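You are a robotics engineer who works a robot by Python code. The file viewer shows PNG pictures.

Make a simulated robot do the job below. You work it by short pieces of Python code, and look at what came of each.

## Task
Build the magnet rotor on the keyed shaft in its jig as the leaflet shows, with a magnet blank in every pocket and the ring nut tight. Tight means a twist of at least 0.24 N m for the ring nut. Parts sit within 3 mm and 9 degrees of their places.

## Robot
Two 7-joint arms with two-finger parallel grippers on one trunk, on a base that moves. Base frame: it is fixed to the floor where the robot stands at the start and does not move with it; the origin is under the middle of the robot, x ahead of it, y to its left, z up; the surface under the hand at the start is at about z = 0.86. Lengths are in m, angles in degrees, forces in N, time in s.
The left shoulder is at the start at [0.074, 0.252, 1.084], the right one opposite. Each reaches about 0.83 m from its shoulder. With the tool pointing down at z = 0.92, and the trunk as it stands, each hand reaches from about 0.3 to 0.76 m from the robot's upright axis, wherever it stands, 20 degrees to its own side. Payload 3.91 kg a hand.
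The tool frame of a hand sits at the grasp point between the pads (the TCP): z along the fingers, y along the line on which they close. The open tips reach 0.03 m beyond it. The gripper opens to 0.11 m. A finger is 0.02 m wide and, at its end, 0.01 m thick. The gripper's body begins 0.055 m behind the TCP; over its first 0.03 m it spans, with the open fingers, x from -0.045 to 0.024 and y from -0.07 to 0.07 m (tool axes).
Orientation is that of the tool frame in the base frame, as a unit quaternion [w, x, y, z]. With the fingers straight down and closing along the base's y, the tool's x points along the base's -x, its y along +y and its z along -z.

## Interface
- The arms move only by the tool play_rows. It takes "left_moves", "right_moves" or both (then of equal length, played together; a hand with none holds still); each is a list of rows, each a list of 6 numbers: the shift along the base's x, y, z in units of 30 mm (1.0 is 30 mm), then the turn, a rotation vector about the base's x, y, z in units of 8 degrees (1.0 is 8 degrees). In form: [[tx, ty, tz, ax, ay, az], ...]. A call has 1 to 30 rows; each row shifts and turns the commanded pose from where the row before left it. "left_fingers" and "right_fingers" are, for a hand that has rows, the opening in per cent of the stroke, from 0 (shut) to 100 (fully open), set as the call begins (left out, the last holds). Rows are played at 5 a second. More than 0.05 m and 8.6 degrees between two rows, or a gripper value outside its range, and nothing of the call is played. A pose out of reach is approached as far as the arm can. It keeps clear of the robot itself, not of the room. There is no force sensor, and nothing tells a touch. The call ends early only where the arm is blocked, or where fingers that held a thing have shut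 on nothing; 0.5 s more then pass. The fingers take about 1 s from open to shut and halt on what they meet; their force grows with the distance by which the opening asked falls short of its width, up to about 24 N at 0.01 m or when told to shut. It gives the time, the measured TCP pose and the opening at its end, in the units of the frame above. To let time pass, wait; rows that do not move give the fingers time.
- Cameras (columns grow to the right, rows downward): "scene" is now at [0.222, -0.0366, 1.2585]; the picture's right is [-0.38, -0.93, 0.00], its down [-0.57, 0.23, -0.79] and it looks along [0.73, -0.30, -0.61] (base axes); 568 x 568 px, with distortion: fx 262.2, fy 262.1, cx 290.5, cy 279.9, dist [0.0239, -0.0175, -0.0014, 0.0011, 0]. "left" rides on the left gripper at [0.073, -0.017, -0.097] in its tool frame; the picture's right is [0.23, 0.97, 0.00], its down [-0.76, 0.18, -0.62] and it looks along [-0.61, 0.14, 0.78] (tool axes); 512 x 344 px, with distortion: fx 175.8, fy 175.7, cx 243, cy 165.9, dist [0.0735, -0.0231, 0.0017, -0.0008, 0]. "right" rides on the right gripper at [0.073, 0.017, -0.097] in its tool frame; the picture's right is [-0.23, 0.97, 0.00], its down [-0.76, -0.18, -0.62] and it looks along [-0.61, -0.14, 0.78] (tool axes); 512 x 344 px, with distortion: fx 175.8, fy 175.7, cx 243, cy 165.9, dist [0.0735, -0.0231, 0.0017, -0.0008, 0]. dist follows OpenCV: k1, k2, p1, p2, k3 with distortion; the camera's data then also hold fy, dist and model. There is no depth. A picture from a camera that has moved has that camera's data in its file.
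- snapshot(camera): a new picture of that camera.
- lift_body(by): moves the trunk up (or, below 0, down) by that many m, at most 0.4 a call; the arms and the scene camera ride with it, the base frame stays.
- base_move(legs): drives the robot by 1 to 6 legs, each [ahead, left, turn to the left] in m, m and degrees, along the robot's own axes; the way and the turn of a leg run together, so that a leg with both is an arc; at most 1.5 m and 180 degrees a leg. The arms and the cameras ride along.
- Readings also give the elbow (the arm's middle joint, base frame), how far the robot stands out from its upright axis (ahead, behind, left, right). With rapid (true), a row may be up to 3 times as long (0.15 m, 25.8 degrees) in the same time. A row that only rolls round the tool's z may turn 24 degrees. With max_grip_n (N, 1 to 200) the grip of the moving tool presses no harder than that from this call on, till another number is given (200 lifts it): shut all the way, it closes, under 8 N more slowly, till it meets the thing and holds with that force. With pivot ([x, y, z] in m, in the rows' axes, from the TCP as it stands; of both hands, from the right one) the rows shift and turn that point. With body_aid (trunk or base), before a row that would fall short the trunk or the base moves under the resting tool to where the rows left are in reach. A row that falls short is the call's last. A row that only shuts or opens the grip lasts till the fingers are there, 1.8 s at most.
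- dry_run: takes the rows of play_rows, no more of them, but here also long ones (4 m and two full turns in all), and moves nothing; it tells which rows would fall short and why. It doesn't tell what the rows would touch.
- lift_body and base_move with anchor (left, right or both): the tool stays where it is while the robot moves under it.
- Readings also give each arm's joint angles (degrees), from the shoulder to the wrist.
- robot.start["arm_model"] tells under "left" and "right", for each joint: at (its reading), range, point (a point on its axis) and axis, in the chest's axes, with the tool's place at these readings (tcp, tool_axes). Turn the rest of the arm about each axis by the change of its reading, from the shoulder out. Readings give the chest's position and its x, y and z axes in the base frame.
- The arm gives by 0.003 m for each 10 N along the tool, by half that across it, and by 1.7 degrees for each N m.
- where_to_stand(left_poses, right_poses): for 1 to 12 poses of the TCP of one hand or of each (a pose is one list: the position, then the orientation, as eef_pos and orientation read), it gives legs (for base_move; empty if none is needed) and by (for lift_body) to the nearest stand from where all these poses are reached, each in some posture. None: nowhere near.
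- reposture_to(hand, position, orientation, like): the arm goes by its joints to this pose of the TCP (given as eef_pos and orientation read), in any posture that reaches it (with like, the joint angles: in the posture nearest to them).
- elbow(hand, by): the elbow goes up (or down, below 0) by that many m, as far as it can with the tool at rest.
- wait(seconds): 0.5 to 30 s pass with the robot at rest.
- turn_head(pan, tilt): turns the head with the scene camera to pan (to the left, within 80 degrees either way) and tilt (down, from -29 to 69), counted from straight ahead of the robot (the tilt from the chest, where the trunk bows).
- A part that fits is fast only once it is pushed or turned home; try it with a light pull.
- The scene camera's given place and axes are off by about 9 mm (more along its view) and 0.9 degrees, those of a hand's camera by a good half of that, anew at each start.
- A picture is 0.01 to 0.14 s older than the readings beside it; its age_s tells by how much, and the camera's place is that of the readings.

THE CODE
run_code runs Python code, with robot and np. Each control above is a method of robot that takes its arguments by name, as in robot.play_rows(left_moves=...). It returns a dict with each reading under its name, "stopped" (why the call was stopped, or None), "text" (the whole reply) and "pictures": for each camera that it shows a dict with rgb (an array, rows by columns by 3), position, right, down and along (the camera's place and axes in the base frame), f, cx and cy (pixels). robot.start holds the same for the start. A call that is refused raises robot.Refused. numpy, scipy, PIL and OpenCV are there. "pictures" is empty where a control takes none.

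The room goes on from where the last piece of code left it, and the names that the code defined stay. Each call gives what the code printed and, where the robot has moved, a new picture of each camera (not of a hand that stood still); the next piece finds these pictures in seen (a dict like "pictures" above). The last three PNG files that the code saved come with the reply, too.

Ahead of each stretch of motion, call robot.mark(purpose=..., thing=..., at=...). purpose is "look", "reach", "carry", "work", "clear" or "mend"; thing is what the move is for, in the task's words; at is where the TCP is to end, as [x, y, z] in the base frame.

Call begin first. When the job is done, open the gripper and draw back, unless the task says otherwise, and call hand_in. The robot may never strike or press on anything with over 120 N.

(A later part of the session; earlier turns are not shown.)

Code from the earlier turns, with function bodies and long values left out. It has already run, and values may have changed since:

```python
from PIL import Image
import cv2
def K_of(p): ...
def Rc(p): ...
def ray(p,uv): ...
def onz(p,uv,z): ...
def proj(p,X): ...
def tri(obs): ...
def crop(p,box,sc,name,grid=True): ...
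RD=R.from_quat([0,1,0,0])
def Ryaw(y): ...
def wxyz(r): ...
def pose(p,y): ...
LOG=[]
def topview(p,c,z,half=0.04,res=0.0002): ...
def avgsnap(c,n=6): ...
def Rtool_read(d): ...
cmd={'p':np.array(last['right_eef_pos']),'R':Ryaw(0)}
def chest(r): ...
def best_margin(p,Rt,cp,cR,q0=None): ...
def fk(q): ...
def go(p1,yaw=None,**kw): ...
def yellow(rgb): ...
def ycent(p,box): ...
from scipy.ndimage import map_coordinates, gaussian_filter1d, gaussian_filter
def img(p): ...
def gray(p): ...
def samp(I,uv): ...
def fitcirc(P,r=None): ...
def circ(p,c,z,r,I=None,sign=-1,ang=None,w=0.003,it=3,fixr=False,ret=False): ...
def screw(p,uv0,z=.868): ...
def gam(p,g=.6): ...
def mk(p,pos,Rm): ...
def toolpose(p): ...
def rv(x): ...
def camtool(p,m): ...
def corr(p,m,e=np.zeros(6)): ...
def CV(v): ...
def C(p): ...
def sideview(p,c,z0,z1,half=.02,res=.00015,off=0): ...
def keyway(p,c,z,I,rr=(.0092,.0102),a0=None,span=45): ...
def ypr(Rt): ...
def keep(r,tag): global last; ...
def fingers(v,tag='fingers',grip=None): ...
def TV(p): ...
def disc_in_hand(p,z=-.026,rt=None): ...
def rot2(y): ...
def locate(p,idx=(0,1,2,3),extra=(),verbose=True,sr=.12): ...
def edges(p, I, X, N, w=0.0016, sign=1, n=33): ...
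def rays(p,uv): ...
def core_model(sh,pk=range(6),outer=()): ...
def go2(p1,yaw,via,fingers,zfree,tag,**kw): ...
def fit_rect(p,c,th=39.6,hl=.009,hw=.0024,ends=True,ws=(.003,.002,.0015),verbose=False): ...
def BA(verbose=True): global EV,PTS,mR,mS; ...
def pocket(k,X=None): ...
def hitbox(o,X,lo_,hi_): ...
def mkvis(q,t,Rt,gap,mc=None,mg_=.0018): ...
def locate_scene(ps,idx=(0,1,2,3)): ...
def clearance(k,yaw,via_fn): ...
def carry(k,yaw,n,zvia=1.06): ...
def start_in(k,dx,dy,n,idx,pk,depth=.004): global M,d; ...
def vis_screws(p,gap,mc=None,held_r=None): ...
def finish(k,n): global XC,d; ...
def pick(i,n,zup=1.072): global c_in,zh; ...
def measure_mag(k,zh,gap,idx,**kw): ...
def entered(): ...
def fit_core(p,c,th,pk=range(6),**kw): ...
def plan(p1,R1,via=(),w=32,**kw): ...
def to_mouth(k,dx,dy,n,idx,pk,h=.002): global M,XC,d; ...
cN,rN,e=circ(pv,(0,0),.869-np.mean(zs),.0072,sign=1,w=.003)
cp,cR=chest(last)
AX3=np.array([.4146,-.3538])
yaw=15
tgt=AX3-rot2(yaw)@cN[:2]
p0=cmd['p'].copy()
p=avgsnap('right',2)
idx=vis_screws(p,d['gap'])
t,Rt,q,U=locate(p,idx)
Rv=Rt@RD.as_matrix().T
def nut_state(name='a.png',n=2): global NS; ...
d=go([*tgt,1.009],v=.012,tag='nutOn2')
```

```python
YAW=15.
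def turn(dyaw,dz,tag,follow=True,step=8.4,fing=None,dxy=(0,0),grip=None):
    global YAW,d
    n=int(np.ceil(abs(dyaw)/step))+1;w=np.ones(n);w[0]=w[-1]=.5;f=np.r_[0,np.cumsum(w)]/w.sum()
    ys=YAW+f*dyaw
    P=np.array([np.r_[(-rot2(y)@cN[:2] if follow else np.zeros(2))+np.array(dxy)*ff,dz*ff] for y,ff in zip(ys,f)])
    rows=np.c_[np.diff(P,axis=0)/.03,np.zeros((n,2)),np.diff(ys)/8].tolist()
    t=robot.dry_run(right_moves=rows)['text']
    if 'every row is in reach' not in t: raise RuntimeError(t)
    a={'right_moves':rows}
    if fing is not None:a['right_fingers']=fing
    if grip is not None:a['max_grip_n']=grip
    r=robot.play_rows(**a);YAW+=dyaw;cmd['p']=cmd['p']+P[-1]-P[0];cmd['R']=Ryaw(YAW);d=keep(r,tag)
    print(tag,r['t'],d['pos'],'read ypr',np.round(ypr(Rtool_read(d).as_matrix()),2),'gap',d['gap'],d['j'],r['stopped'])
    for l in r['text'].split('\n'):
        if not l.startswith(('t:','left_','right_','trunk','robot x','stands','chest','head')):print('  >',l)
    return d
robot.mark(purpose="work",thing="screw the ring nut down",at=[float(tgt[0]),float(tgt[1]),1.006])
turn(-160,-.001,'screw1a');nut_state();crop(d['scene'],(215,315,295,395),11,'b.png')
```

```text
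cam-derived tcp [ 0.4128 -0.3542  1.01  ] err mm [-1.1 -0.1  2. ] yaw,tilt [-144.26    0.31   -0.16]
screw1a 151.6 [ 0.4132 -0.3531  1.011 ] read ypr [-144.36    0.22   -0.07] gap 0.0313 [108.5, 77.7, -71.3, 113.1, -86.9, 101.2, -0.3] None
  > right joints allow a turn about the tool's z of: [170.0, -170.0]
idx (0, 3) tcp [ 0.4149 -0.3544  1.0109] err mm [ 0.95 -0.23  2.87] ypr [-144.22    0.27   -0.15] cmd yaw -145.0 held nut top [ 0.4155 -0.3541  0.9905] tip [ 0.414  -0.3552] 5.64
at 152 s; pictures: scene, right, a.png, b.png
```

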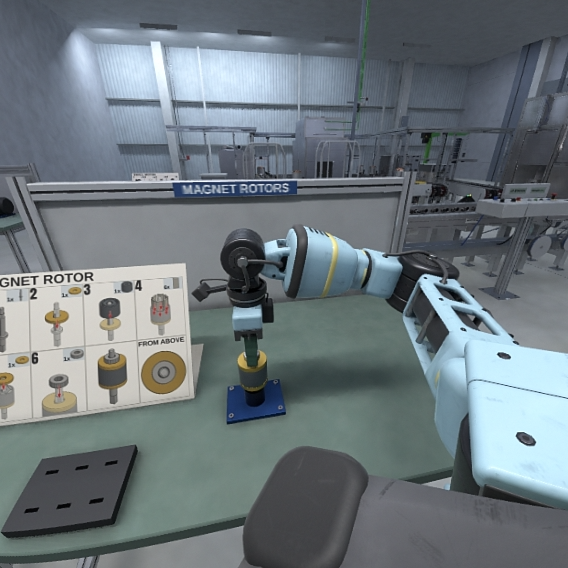

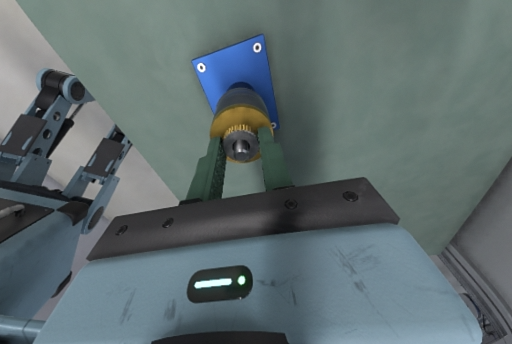

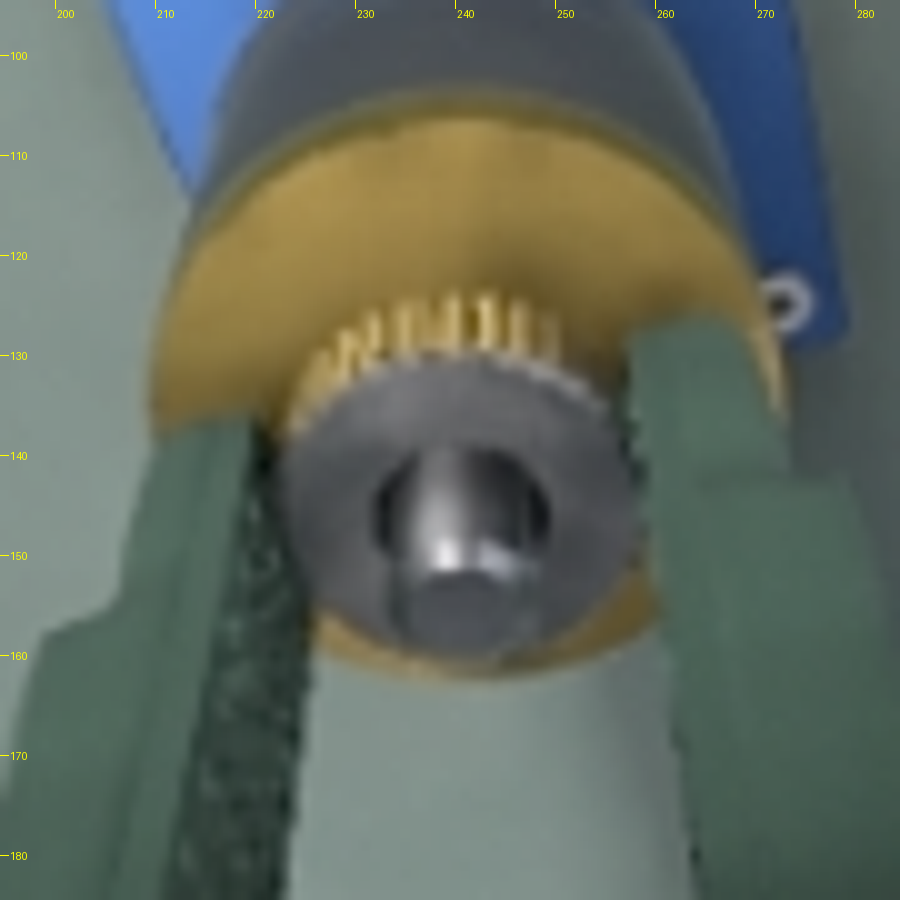

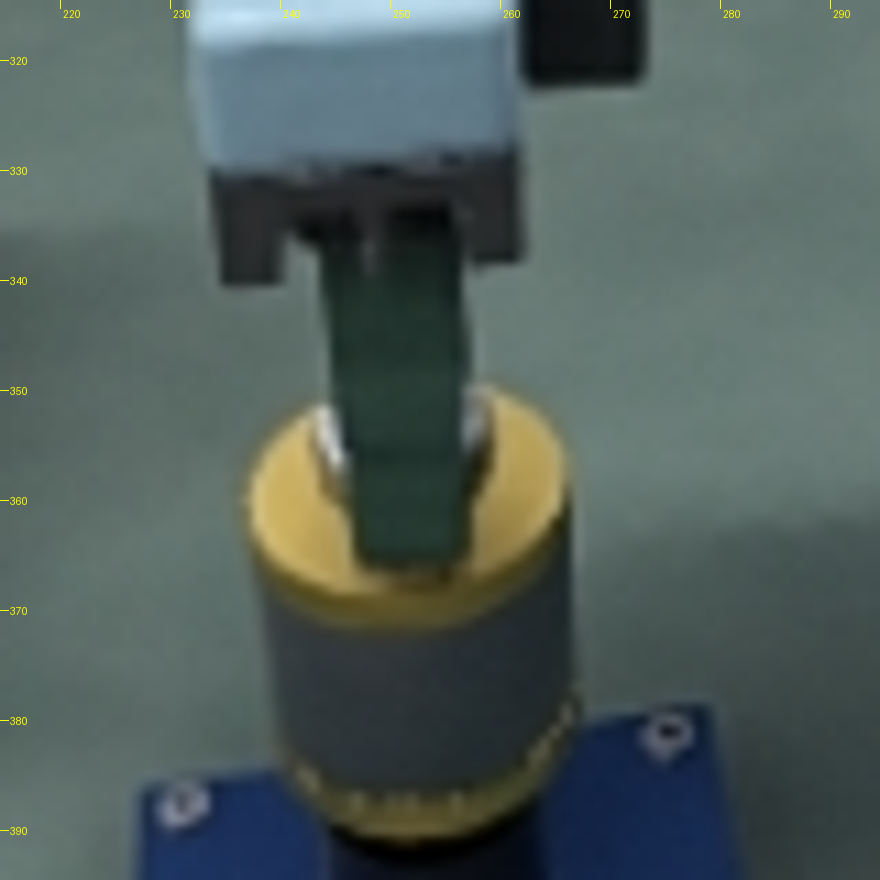

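```python
turn(-160,-.0005,'screw1b');nut_state();crop(d['scene'],(215,315,295,395),11,'b.png')
```

```text
cam-derived tcp [ 0.4152 -0.3526  1.0122] err mm [0.1 0.6 4.7] yaw,tilt [55.25  0.18  0.01]
screw1b 156.3 [ 0.4149 -0.3515  1.0103] read ypr [55.18  0.21  0.15] gap 0.0313 [108.9, 77.5, -71.9, 113.0, -86.9, 101.0, 160.3] None
  > right joints allow a turn about the tool's z of: [10.0, -330.0]
idx (1, 2) tcp [ 0.4144 -0.3541  1.011 ] err mm [-0.68 -0.83  3.46] ypr [55.05  0.18  0.01] cmd yaw 55.0 held nut top [ 0.4139 -0.3546  0.9906] tip [ 0.4147 -0.3542] 4.51
at 156 s; pictures: scene, right, a.png, b.png
```

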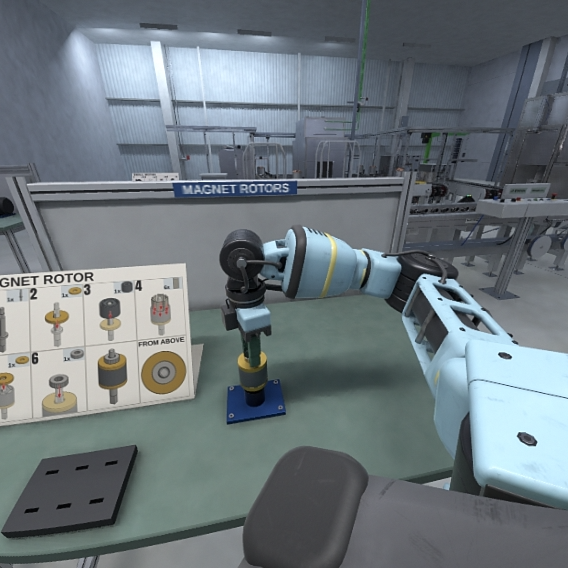

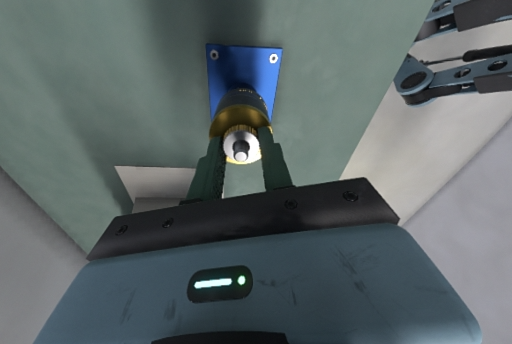

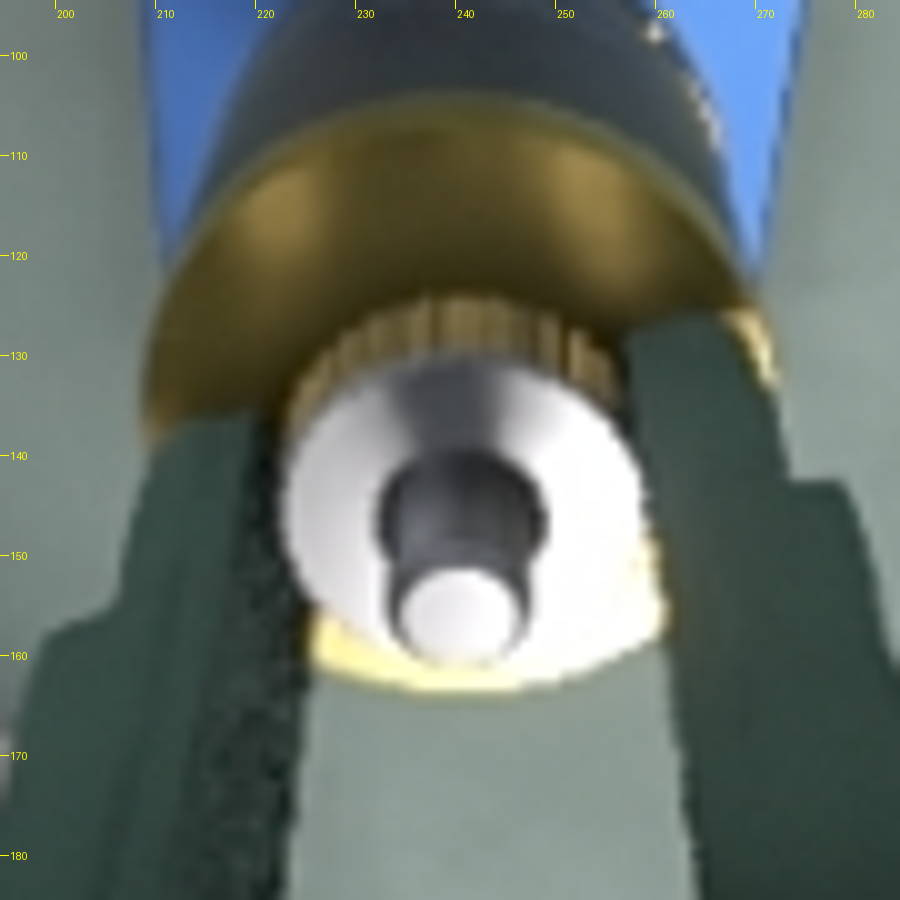

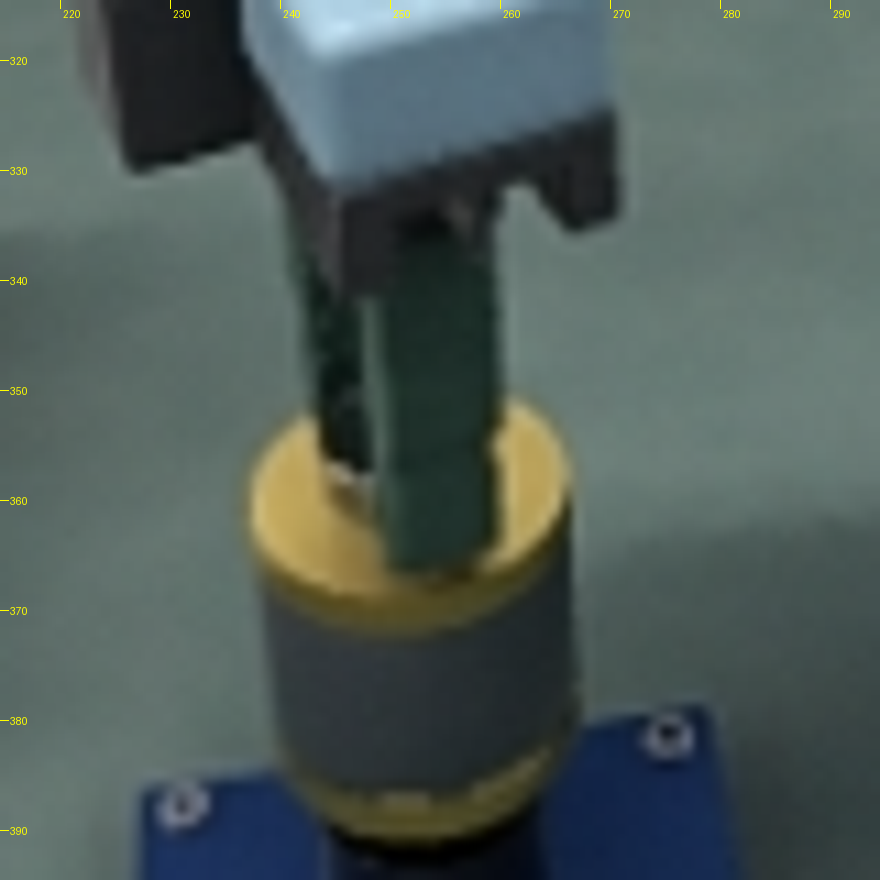

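```python
def rolls(dyaw,step=21):
    n=int(np.ceil(abs(dyaw)/step))+1;w=np.ones(n);w[0]=w[-1]=.5
    return [[0,0,0,0,0,float(x)] for x in w/w.sum()*dyaw/8]
def play(rows,tag,fing=None,grip=None):
    global YAW,d
    t=robot.dry_run(right_moves=rows)['text']
    if 'every row is in reach' not in t: raise RuntimeError(t)
    a={'right_moves':rows}
    if fing is not None:a['right_fingers']=fing
    if grip is not None:a['max_grip_n']=grip
    r=robot.play_rows(**a);s_=np.array(rows).sum(0);YAW+=s_[5]*8;cmd['p']=cmd['p']+s_[:3]*.03;cmd['R']=Ryaw(YAW);d=keep(r,tag)
    print(tag,r['t'],d['pos'],'read ypr',np.round(ypr(Rtool_read(d).as_matrix()),2),'gap',d['gap'],d['j'],r['stopped'])
    for l in r['text'].split('\n'):
        if not l.startswith(('t:','left_','right_','trunk','robot x','stands','chest','head')):print('  >',l)
    return d
def sh(v): return [float(x)/.03 for x in v]+[0,0,0]
HIST=[NS]
e=AX3-cmd['p'][:2]
play([sh([0,0,.003]),[0]*6,sh([*e,.0008])]+rolls(320),'wind1',fing=39)
HIST.append(nut_state());crop(d['scene'],(215,315,295,395),11,'b.png')
a=np.array(crop(gam(LOG[-4]['right'],.8),(210,110,270,170),9,'c.png'));b=np.array(crop(gam(NS['p'],.8),(210,110,270,170),9,'c.png'));print(LOG[-4]['tag'])
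Image.fromarray(np.hstack([a,b])).save('c.png')
```

```text
cam-derived tcp [ 0.4158 -0.3542  1.0127] err mm [ 1.2 -0.4  1.4] yaw,tilt [15.26 -0.11  0.21]
wind1 160.6 [ 0.4132 -0.3524  1.0123] read ypr [15.4  -0.2   0.26] gap 0.0432 [108.3, 77.8, -71.0, 113.2, -86.9, 100.9, -159.9] None
  > right joints allow a turn about the tool's z of: [330.0, -10.0]
idx (1, 2, 3) tcp [ 0.4143 -0.3547  1.0122] err mm [-0.29 -0.86  0.94] ypr [15.09 -0.09  0.2 ] cmd yaw 15.0 held nut top [ 0.4136 -0.3547  0.9919] tip [ 0.4152 -0.3538] 5.07
nutOn2
at 161 s; pictures: scene, right, a.png, b.png, c.png
```

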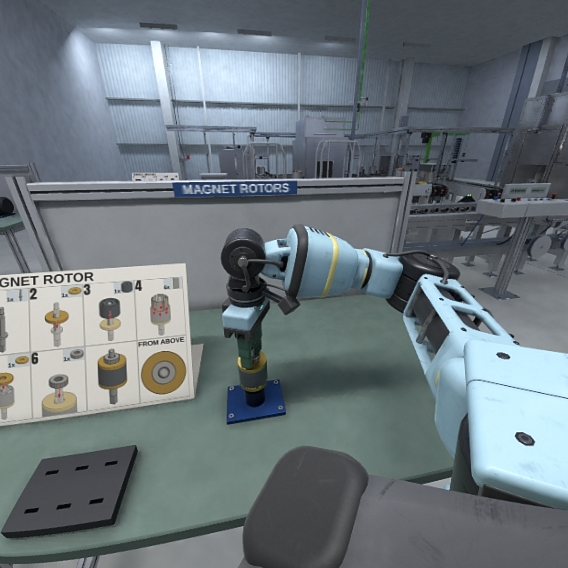

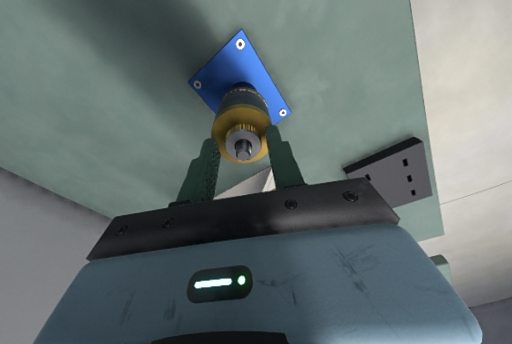

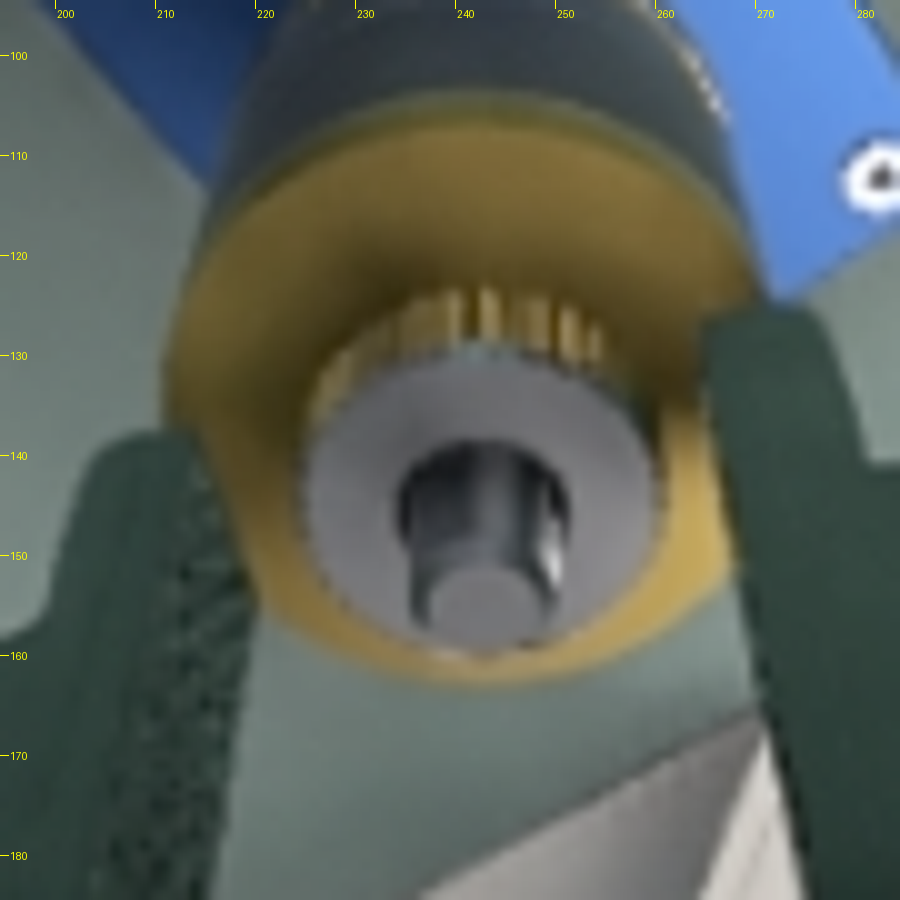

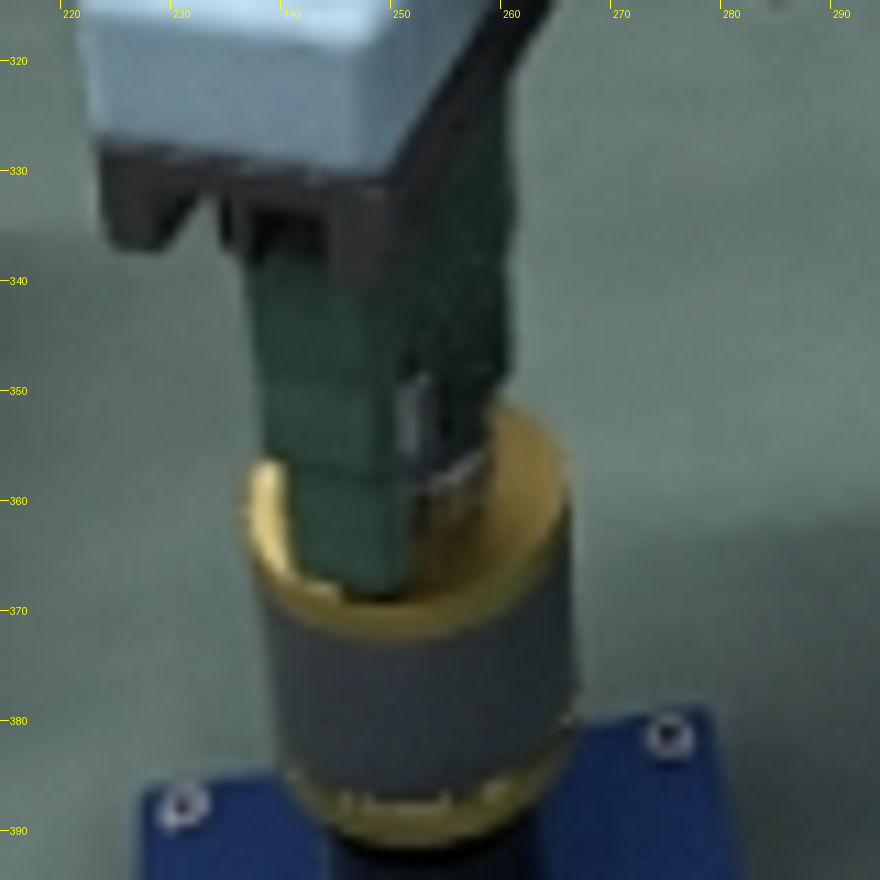

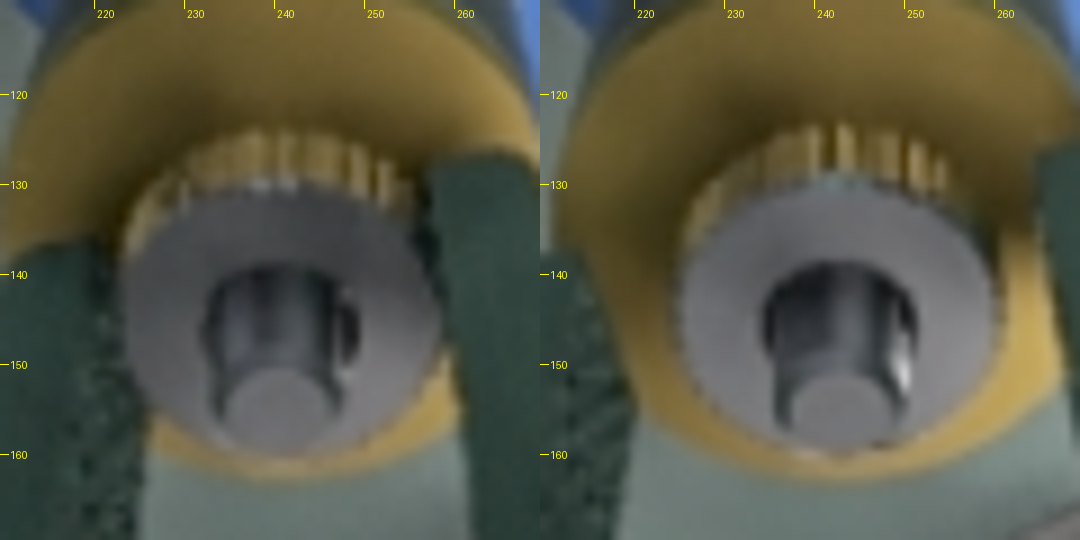

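```python
play([sh([0,.0008,0]),[0]*6,[0]*6,sh([0,0,-.0015])]+rolls(-320,18),'screw2',fing=0)
HIST.append(nut_state())
def cmp(i,j):
    a=np.array(crop(gam(HIST[i]['p'],.8),(210,110,270,170),9,'c.png'));b=np.array(crop(gam(HIST[j]['p'],.8),(210,110,270,170),9,'c.png'))
    Image.fromarray(np.hstack([a,b])).save('c.png')
cmp(0,2)
```

```text
cam-derived tcp [ 0.4152 -0.3531  1.011 ] err mm [ 0.6 -0.1  1.2] yaw,tilt [54.99  0.44  0.28]
screw2 165.8 [ 0.4155 -0.3525  1.0103] read ypr [55.13  0.36  0.2 ] gap 0.0311 [108.0, 77.4, -70.7, 112.9, -86.7, 101.4, 160.3] None
  > right joints allow a turn about the tool's z of: [10.0, -330.0]
idx (1, 2) tcp [ 0.4142 -0.3549  1.0113] err mm [-0.39 -1.87  1.45] ypr [55.03  0.46  0.25] cmd yaw 55.0 held nut top [ 0.4135 -0.3554  0.9909] tip [ 0.4147 -0.3542] 4.42
at 166 s; pictures: scene, right, a.png, c.png
```

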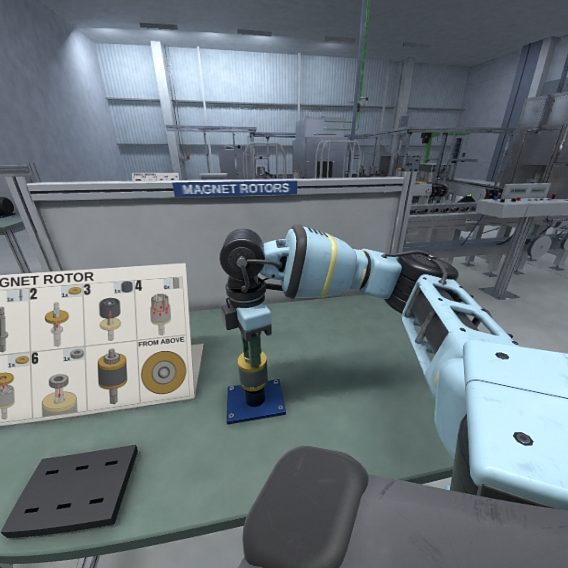

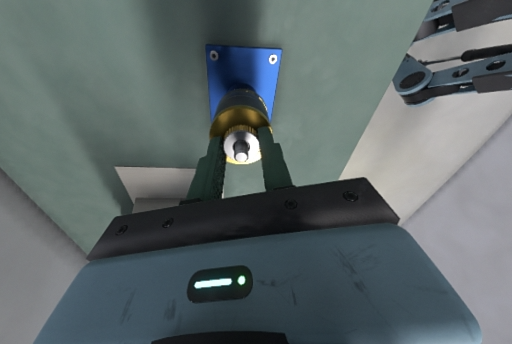

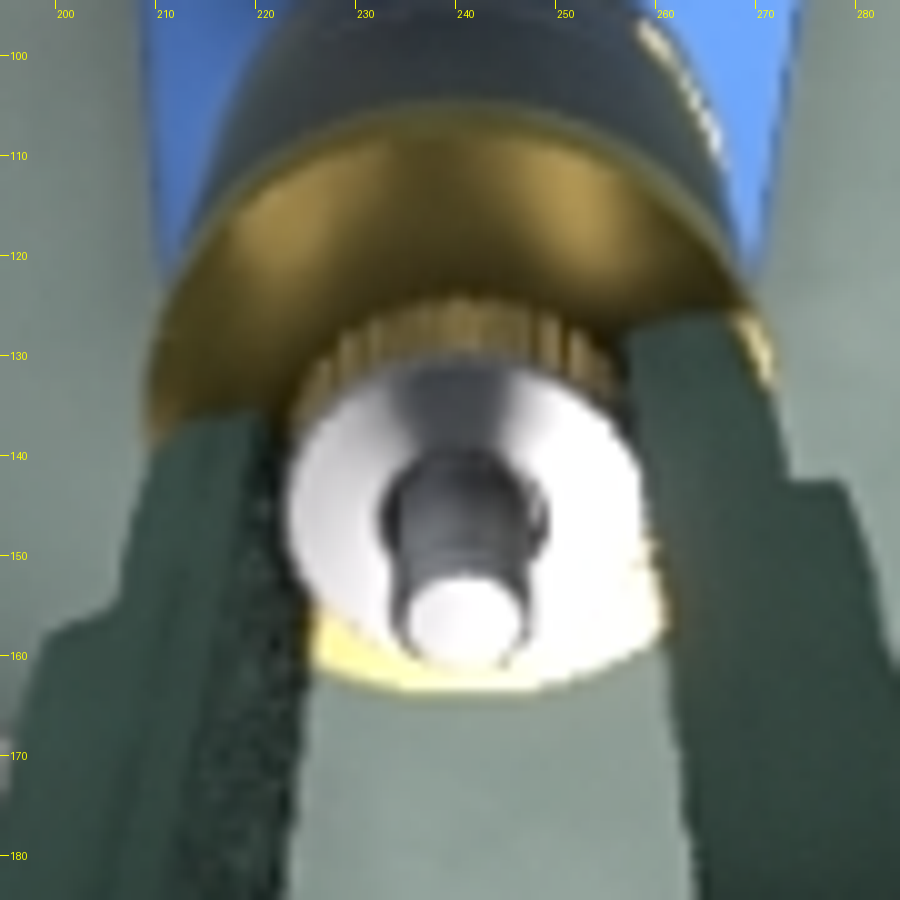

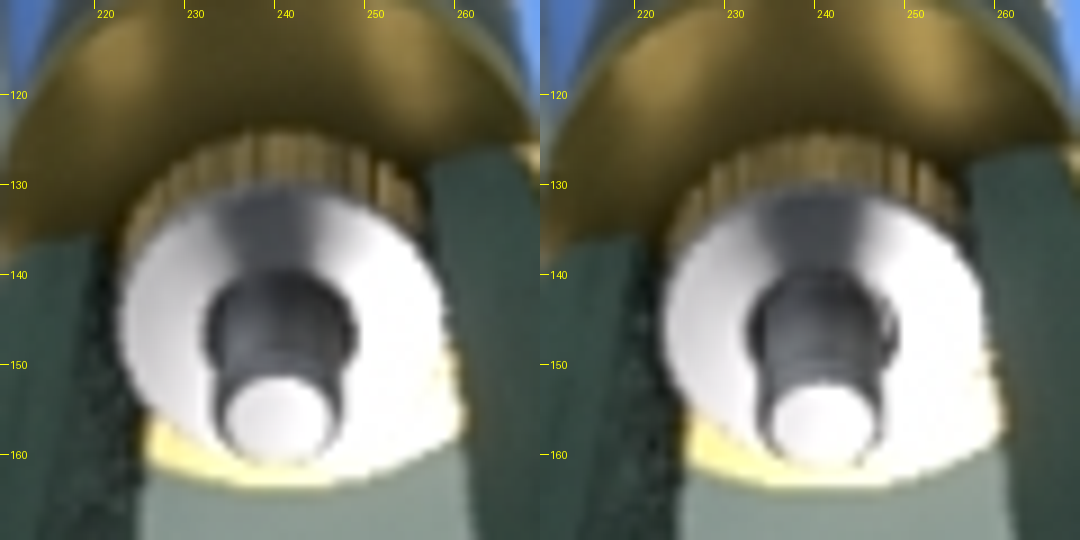

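```python
def tip_over_nut(p):
    pv=TV(p);I=gray(p);zt=1.0034-NS['t'][2]
    ct,rt,_=circ(pv,(0,0),zt,.0045,sign=-1,ang=np.arange(80,261,6),w=.002)
    zn=-.0215;cn,rn,_=circ(pv,(0,0),zn,.0072,sign=1,ang=np.r_[np.arange(65,140,5),np.arange(195,275,5)],w=.0016,fixr=True)
    o=pv['position'];s_=np.linalg.norm(ct[:2]-o[:2])/np.linalg.norm(cn[:2]-o[:2]);z=o[2]-(o[2]-zn)*s_
    print('tip above nut top mm',round((zt-z)*1e3,2),'nut top z',round(NS['t'][2]+z,4),'nut in hand',np.round(np.r_[ct[:2],z]*1e3,1))
for h in (HIST[0],HIST[2]):NS=h;tip_over_nut(h['p'])
def cycle(k,up=.0004):
    play([sh([0,0,up]),[0]*6,[0]*6]+rolls(320),'wind%d'%k,fing=39)
    HIST.append(nut_state(None,1))
    play([[0]*6,[0]*6,sh([0,0,-.0015])]+rolls(-320,18),'screw%d'%(k+1),fing=0)
    HIST.append(nut_state());tip_over_nut(NS['p'])
    return (ypr(NS['Rt'])[0]-YAW+180)%360-180
lag=cycle(2);print('lag',lag)
if lag<.35: lag=cycle(3);print('lag',lag)
cmp(2,-1)
```

```text
tip above nut top mm 14.6 nut top z 0.9888 nut in hand [  0.1  -0.3 -22.2]
tip above nut top mm 15.25 nut top z 0.9882 nut in hand [  1.   -0.1 -23.1]
  cam-derived tcp [ 0.4155 -0.3539  1.0107] err mm [ 0.9 -0.9  0.5] yaw,tilt [15.3   0.16  0.43]
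wind2 170.4 [ 0.4146 -0.3543  1.0108] read ypr [15.29  0.06  0.45] gap 0.043 [106.4, 77.6, -69.4, 113.0, -87.1, 101.0, -160.0] None
  > right joints allow a turn about the tool's z of: [330.0, -10.0]
idx (1, 2, 3) tcp [ 0.4147 -0.3547  1.0107] err mm [ 0.08 -1.67  0.51] ypr [15.26  0.16  0.43] cmd yaw 15.0 held nut top [ 0.4139 -0.3546  0.9903] tip [ 0.4153 -0.3529] 5.2
  cam-derived tcp [ 0.4143 -0.3512  1.0083] err mm [-0.3  1.8 -0.4] yaw,tilt [54.94  0.21  0.05]
screw3 175.4 [ 0.415  -0.351   1.0095] read ypr [55.03  0.15  0.05] gap 0.0307 [107.9, 77.5, -71.3, 113.3, -87.2, 100.8, 160.7] None
  > right joints allow a turn about the tool's z of: [10.0, -330.0]
idx (1, 2) tcp [ 0.4143 -0.3536  1.0086] err mm [-0.35 -0.63 -0.1 ] ypr [54.92  0.22  0.01] cmd yaw 55.0 held nut top [ 0.4137 -0.3542  0.9882] tip [ 0.414 -0.354] 4.36
tip above nut top mm 16.97 nut top z 0.9864 nut in hand [ -0.2  -0.1 -22.2]
lag -0.08146662330193521
  cam-derived tcp [ 0.4143 -0.3537  1.0094] err mm [-0.3 -0.7  0.3] yaw,tilt [15.1   0.05  0.1 ]
wind3 180.0 [ 0.414  -0.3515  1.0098] read ypr [15.17  0.14  0.21] gap 0.0431 [106.8, 77.7, -70.2, 113.4, -87.3, 100.6, -159.6] None
  > right joints allow a turn about the tool's z of: [330.0, -10.0]
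idx (1, 2, 3) tcp [ 0.4135 -0.3539  1.0094] err mm [-1.09 -0.89  0.32] ypr [14.99  0.06  0.11] cmd yaw 15.0 held nut top [ 0.4127 -0.354   0.989 ] tip [ 0.4146 -0.3523] 5.24
  cam-derived tcp [ 0.4158 -0.3525  1.0072] err mm [ 1.2  0.5 -0.4] yaw,tilt [54.82  0.14  0.17]
screw4 185.0 [ 0.4129 -0.3513  1.0095] read ypr [54.77  0.36  0.2 ] gap 0.0309 [108.4, 77.6, -72.1, 113.2, -87.0, 100.4, 160.7] None
  > right joints allow a turn about the tool's z of: [10.0, -330.0]
idx (1, 2) tcp [ 0.4137 -0.3541  1.008 ] err mm [-0.95 -1.06  0.44] ypr [54.79  0.18  0.14] cmd yaw 55.0 held nut top [ 0.4131 -0.3546  0.9877] tip [ 0.4142 -0.3534] 4.39
tip above nut top mm 17.6 nut top z 0.9858 nut in hand [  0.9  -0.1 -22.2]
lag -0.2051742158922707
at 185 s; pictures: scene, a.png, c.png
```

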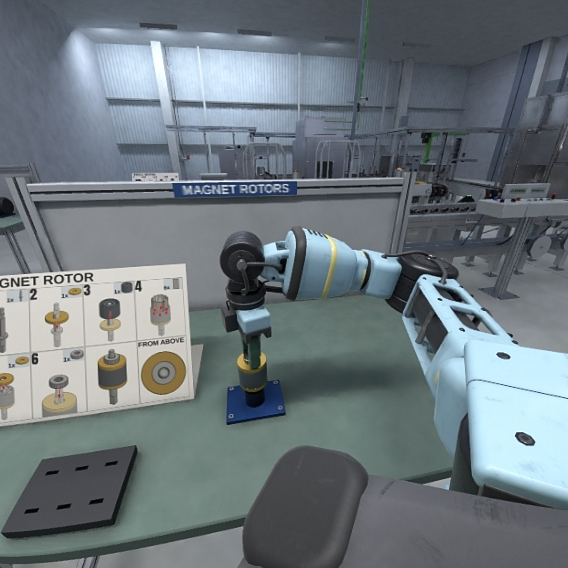

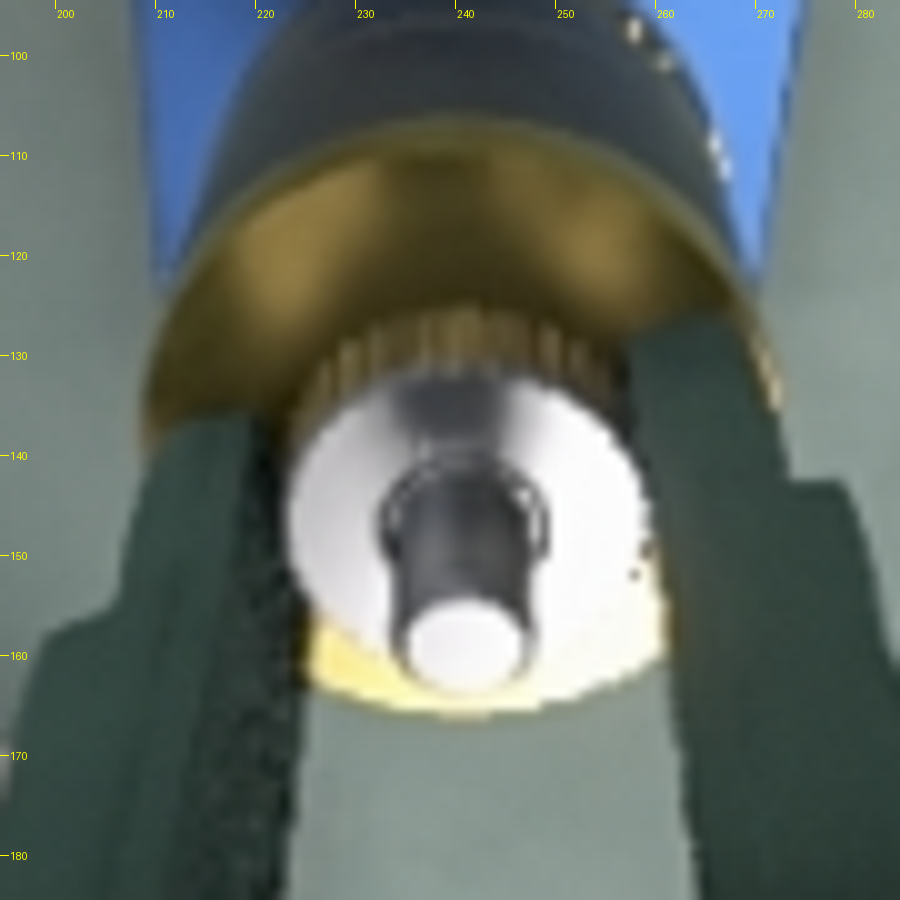

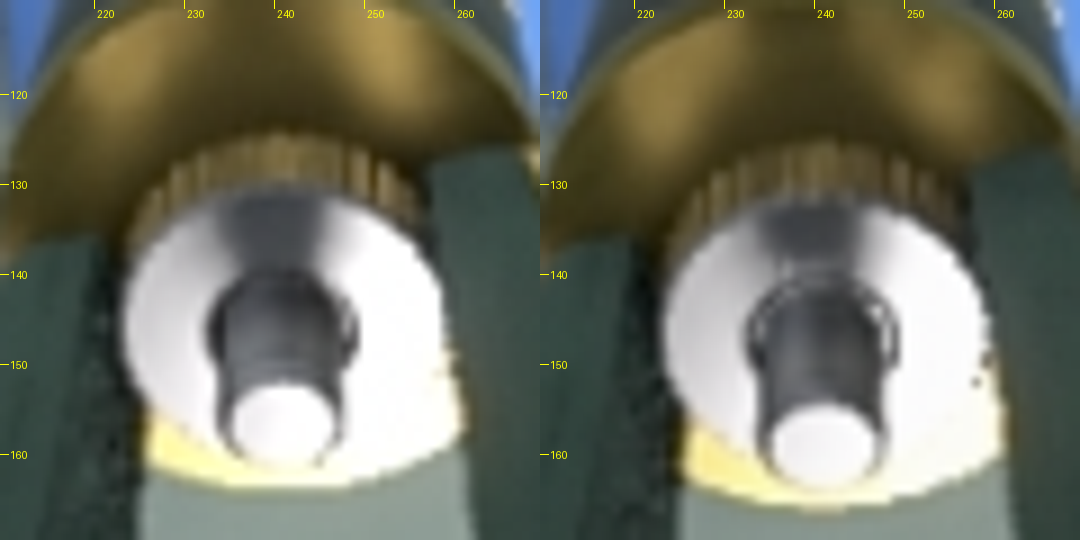

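```python
def lags():
    f=lambda y:(y-YAW+180)%360-180
    v=[f(ypr(NS['Rt'])[0]),f(ypr(d['Rt'])[0]),f(ypr(Rtool_read(d).as_matrix())[0])];print('lag',np.round(v,2));return np.mean(v)
def cycle2(k,up):
    play([sh([0,0,up]),[0]*6,[0]*6]+rolls(15-YAW),'wind%d'%k,fing=39)
    HIST.append(nut_state(None,1))
    for j,a in enumerate((-105,-105,-110)):
        play(([[0]*6,[0]*6,sh([0,0,-.0012])] if j==0 else [])+rolls(a,16),'screw%d_%d'%(k+1,j),fing=0 if j==0 else None)
        HIST.append(nut_state())
        if lags()>.45:return True
    tip_over_nut(NS['p']);return False
print(cycle2(4,.0008))
```

```text
cam-derived tcp [ 0.4164 -0.353   1.0095] err mm [ 1.8 -0.   1.1] yaw,tilt [15.05  0.15  0.25]
wind4 189.8 [ 0.4165 -0.3532  1.0086] read ypr [15.06  0.24  0.08] gap 0.043 [111.1, 77.7, -73.8, 113.0, -86.5, 100.6, -159.7] None
  > right joints allow a turn about the tool's z of: [330.0, -10.0]
idx (1, 2, 3) tcp [ 0.4152 -0.3542  1.0093] err mm [ 0.64 -1.18  0.88] ypr [15.02  0.17  0.22] cmd yaw 15.0 held nut top [ 0.4144 -0.3542  0.9889] tip [ 0.4154 -0.3528] 5.34
  cam-derived tcp [ 0.4127 -0.353   1.0077] err mm [-1.9 -0.   0.5] yaw,tilt [-90.21  -0.12  -0.23]
screw5_0 192.6 [ 0.4135 -0.3529  1.0087] read ypr [-90.16  -0.08  -0.24] gap 0.0309 [105.3, 77.5, -69.0, 113.5, -88.0, 100.8, -54.2] None
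  > right joints allow a turn about the tool's z of: [220.0, -110.0]
idx (0, 2, 3) tcp [ 0.4144 -0.3534  1.0081] err mm [-0.2  -0.37  0.95] ypr [-90.04  -0.13  -0.24] cmd yaw -90.0 held nut top [ 0.4145 -0.3527  0.9878] tip [ 0.4144 -0.3521] 4.37
lag [-0.04 -0.21 -0.16]
  cam-derived tcp [ 0.4139 -0.3528  1.0088] err mm [-0.7  0.2  1.6] yaw,tilt [165.09   0.06  -0.01]
screw5_1 194.6 [ 0.4146 -0.3522  1.0082] read ypr [165.18   0.    -0.  ] gap 0.0309 [109.8, 77.6, -72.8, 113.3, -86.9, 100.6, 50.5] None
  > right joints allow a turn about the tool's z of: [120.0, -220.0]
idx (0, 1, 3) tcp [ 0.4164 -0.354   1.0079] err mm [ 1.76 -1.02  0.74] ypr [165.12   0.02  -0.04] cmd yaw 165.0 held nut top [ 0.4171 -0.3543  0.9876] tip [ 0.4143 -0.3533] 4.41
lag [0.12 0.09 0.18]
  cam-derived tcp [ 0.4151 -0.3515  1.0095] err mm [0.5 1.5 2.3] yaw,tilt [55.4   0.22  0.02]
screw5_2 196.5 [ 0.4139 -0.3527  1.0064] read ypr [55.28  0.26 -0.  ] gap 0.0309 [108.9, 77.6, -72.1, 113.4, -86.9, 100.8, 160.3] None
  > right joints allow a turn about the tool's z of: [10.0, -330.0]
idx (1, 2) tcp [ 0.4136 -0.3538  1.0087] err mm [-0.99 -0.84  1.51] ypr [55.31  0.24 -0.01] cmd yaw 55.0 held nut top [ 0.413  -0.3544  0.9883] tip [ 0.4143 -0.3531] 4.42
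lag [0.31 0.4  0.28]
tip above nut top mm 18.04 nut top z 0.9854 nut in hand [  1.2  -0.2 -23.3]
False
at 197 s; pictures: scene, a.png
```

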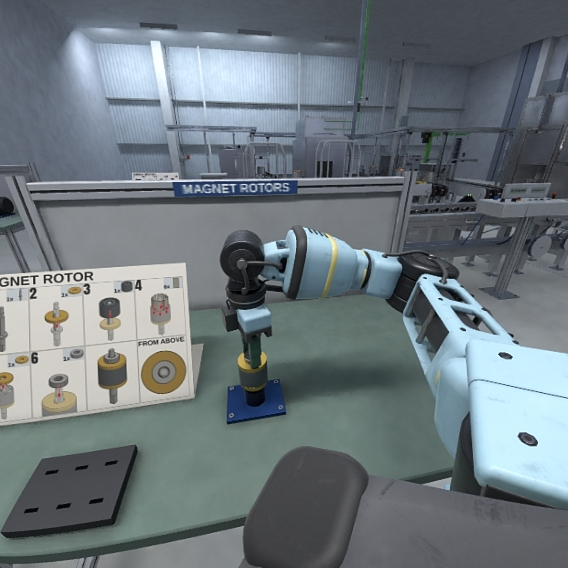

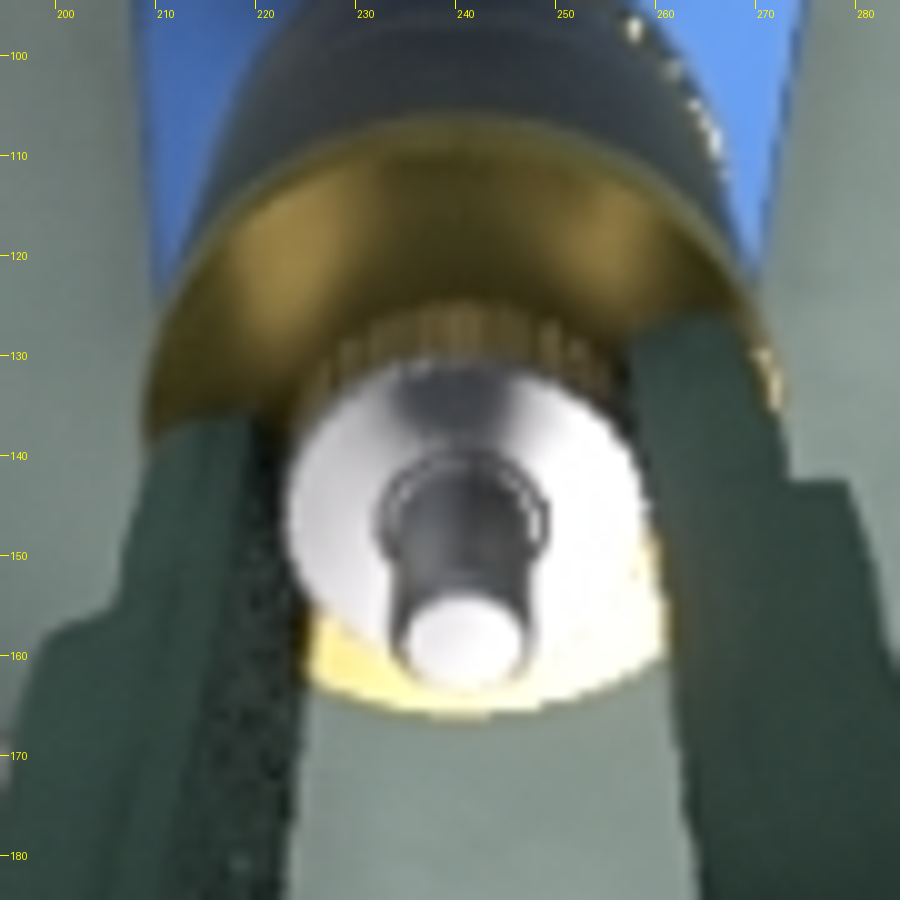

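```python
names=['screw1b','wind1','screw2','wind2','screw3','wind3','screw4','wind4','5_0','5_1','5_2']
ims=[];strips=[]
for nm,h in zip(names,HIST):
    p=h['p'];pv=TV(p)
    zn=.986-h['t'][2];Y=yellow(img(p))
    cn,rn,_=circ(pv,(0,0),zn,.015,I=Y,sign=1,ang=np.r_[np.arange(120,225,4),np.arange(-45,-20,4),np.arange(10,45,4)],w=.0025,fixr=True)
    a=np.radians(np.arange(115,220,.125));zz=np.arange(0,-.012,-.0002)
    A,Z=np.meshgrid(a,zz);X=np.c_[cn[0]+.0158*np.cos(A.ravel()),cn[1]+.0158*np.sin(A.ravel()),zn+Z.ravel()]
    uv=proj(pv,X).reshape(*A.shape,2).astype(np.float32);im=cv2.remap(p['rgb'],uv[...,0],uv[...,1],cv2.INTER_CUBIC)
    pr=im[15:45].astype(float).mean((0,2));pr-=gaussian_filter1d(pr,50)
    sp=[np.sum(pr*np.exp(-1j*n*a)) for n in range(20,60)];n=20+int(np.argmax(np.abs(sp)))
    print(nm,np.round(cn*1e3,1),'ribs',n,'phase36 deg',round(np.degrees(np.angle(sp[16]))/36,1),round(abs(sp[16])))
    im=np.clip(im*(110/im[15:45].mean()),0,255).astype(np.uint8);cv2.putText(im,nm,(2,12),0,.45,(255,0,0));strips.append(im)
Image.fromarray(np.vstack(strips)).save('a.png')
ims=[np.array(crop(gam(h['p'],.8),(200,95,280,175),6.5,'b.png')) for h in HIST[-4:]]
Image.fromarray(np.vstack([np.hstack(ims[:2]),np.hstack(ims[2:])])).save('b.png')
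```

```text
screw1b [  0.5  -0.4 -25. ] ribs 28 phase36 deg 1.9 1451
wind1 [  1.    1.3 -26.2] ribs 29 phase36 deg 2.8 1527
screw2 [  0.9  -0.3 -25.3] ribs 27 phase36 deg 1.9 1921
wind2 [  0.2   1.1 -24.7] ribs 30 phase36 deg 3.9 1152
screw3 [ -0.6  -0.  -22.6] ribs 28 phase36 deg 0.7 658
wind3 [  0.8   0.5 -23.4] ribs 30 phase36 deg 0.9 1399
screw4 [  0.2   0.1 -22. ] ribs 28 phase36 deg 1.8 307
wind4 [ -1.5   1.2 -23.3] ribs 29 phase36 deg 0.0 554
5_0 [ -1.8  -0.1 -22.1] ribs 32 phase36 deg -4.3 380
5_1 [  1.5   0.1 -21.9] ribs 34 phase36 deg -2.1 2825
5_2 [ -0.   -0.1 -22.7] ribs 28 phase36 deg 2.3 325
at 197 s; pictures: a.png, b.png
```

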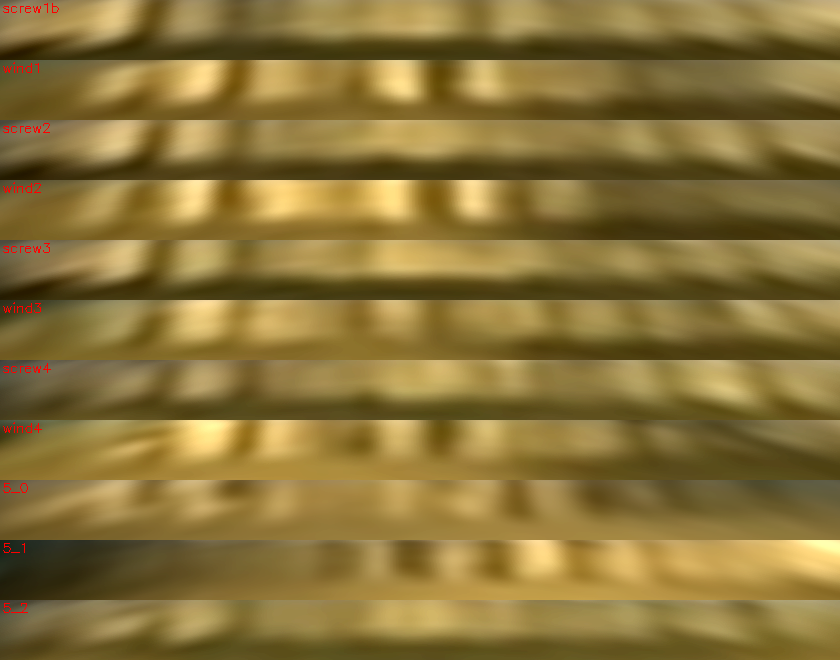

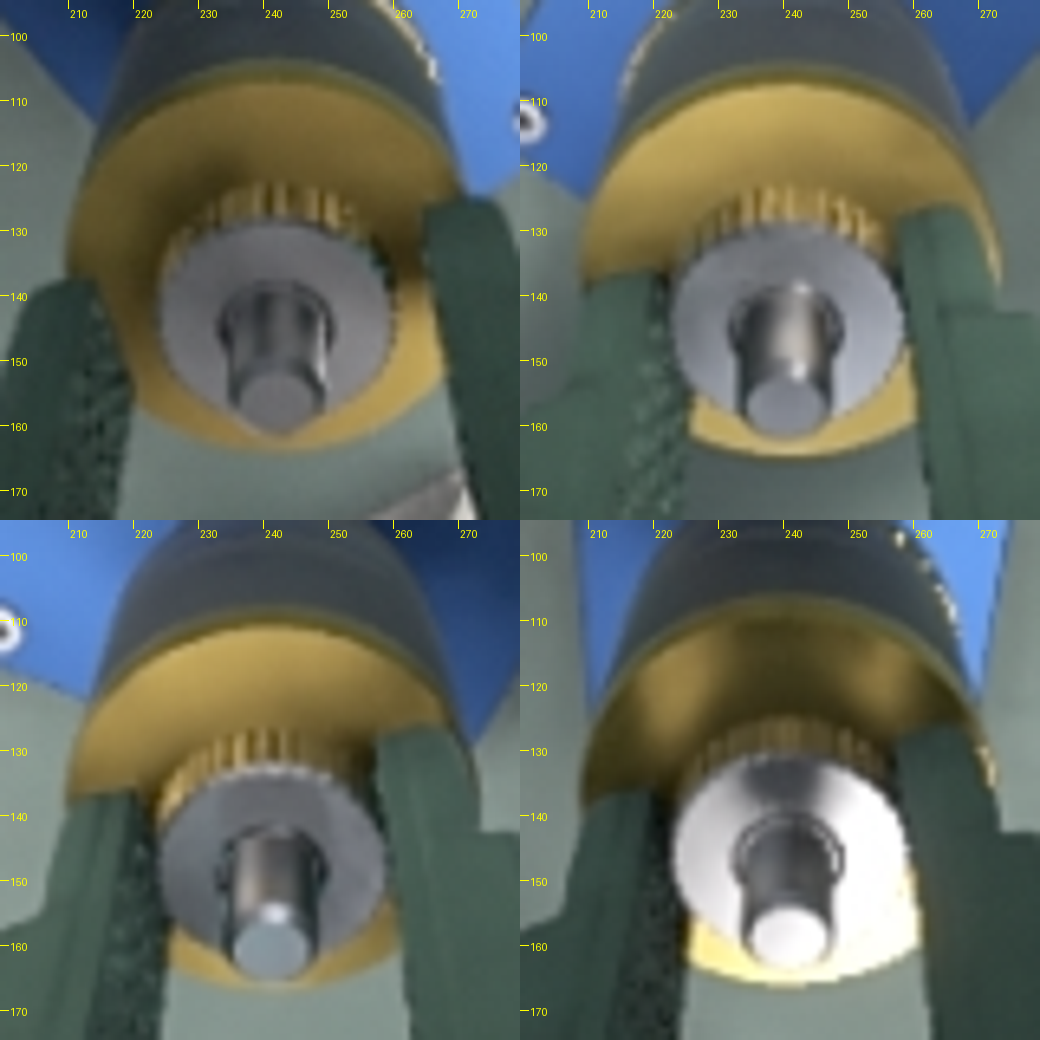

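```python
robot.mark(purpose="work",thing="tighten the ring nut",at=[float(v) for v in cmd['p']])
play([[0,0,0,0,0,-.5/8]]*7,'tighten')
HIST.append(nut_state(n=3));lags();tip_over_nut(NS['p']);cmp(-2,-1)
```

```text
cam-derived tcp [ 0.4143 -0.3537  1.0083] err mm [-0.3 -0.7  1.1] yaw,tilt [52.08  0.35  0.25]
tighten 198.2 [ 0.4136 -0.3526  1.0086] read ypr [52.05  0.3   0.36] gap 0.0308 [108.8, 77.7, -71.9, 112.9, -86.6, 100.7, 163.1] None
  > right joints allow a turn about the tool's z of: [0.0, -330.0]
idx (1, 2) tcp [ 0.414  -0.3548  1.0078] err mm [-0.58 -1.76  0.64] ypr [52.08  0.35  0.24] cmd yaw 51.5 held nut top [ 0.4133 -0.3552  0.9875] tip [ 0.4145 -0.3542] 4.37
lag [0.58 0.58 0.55]
tip above nut top mm 17.84 nut top z 0.9856 nut in hand [  0.9  -0.  -22.3]
at 198 s; pictures: scene, right, a.png, c.png
```

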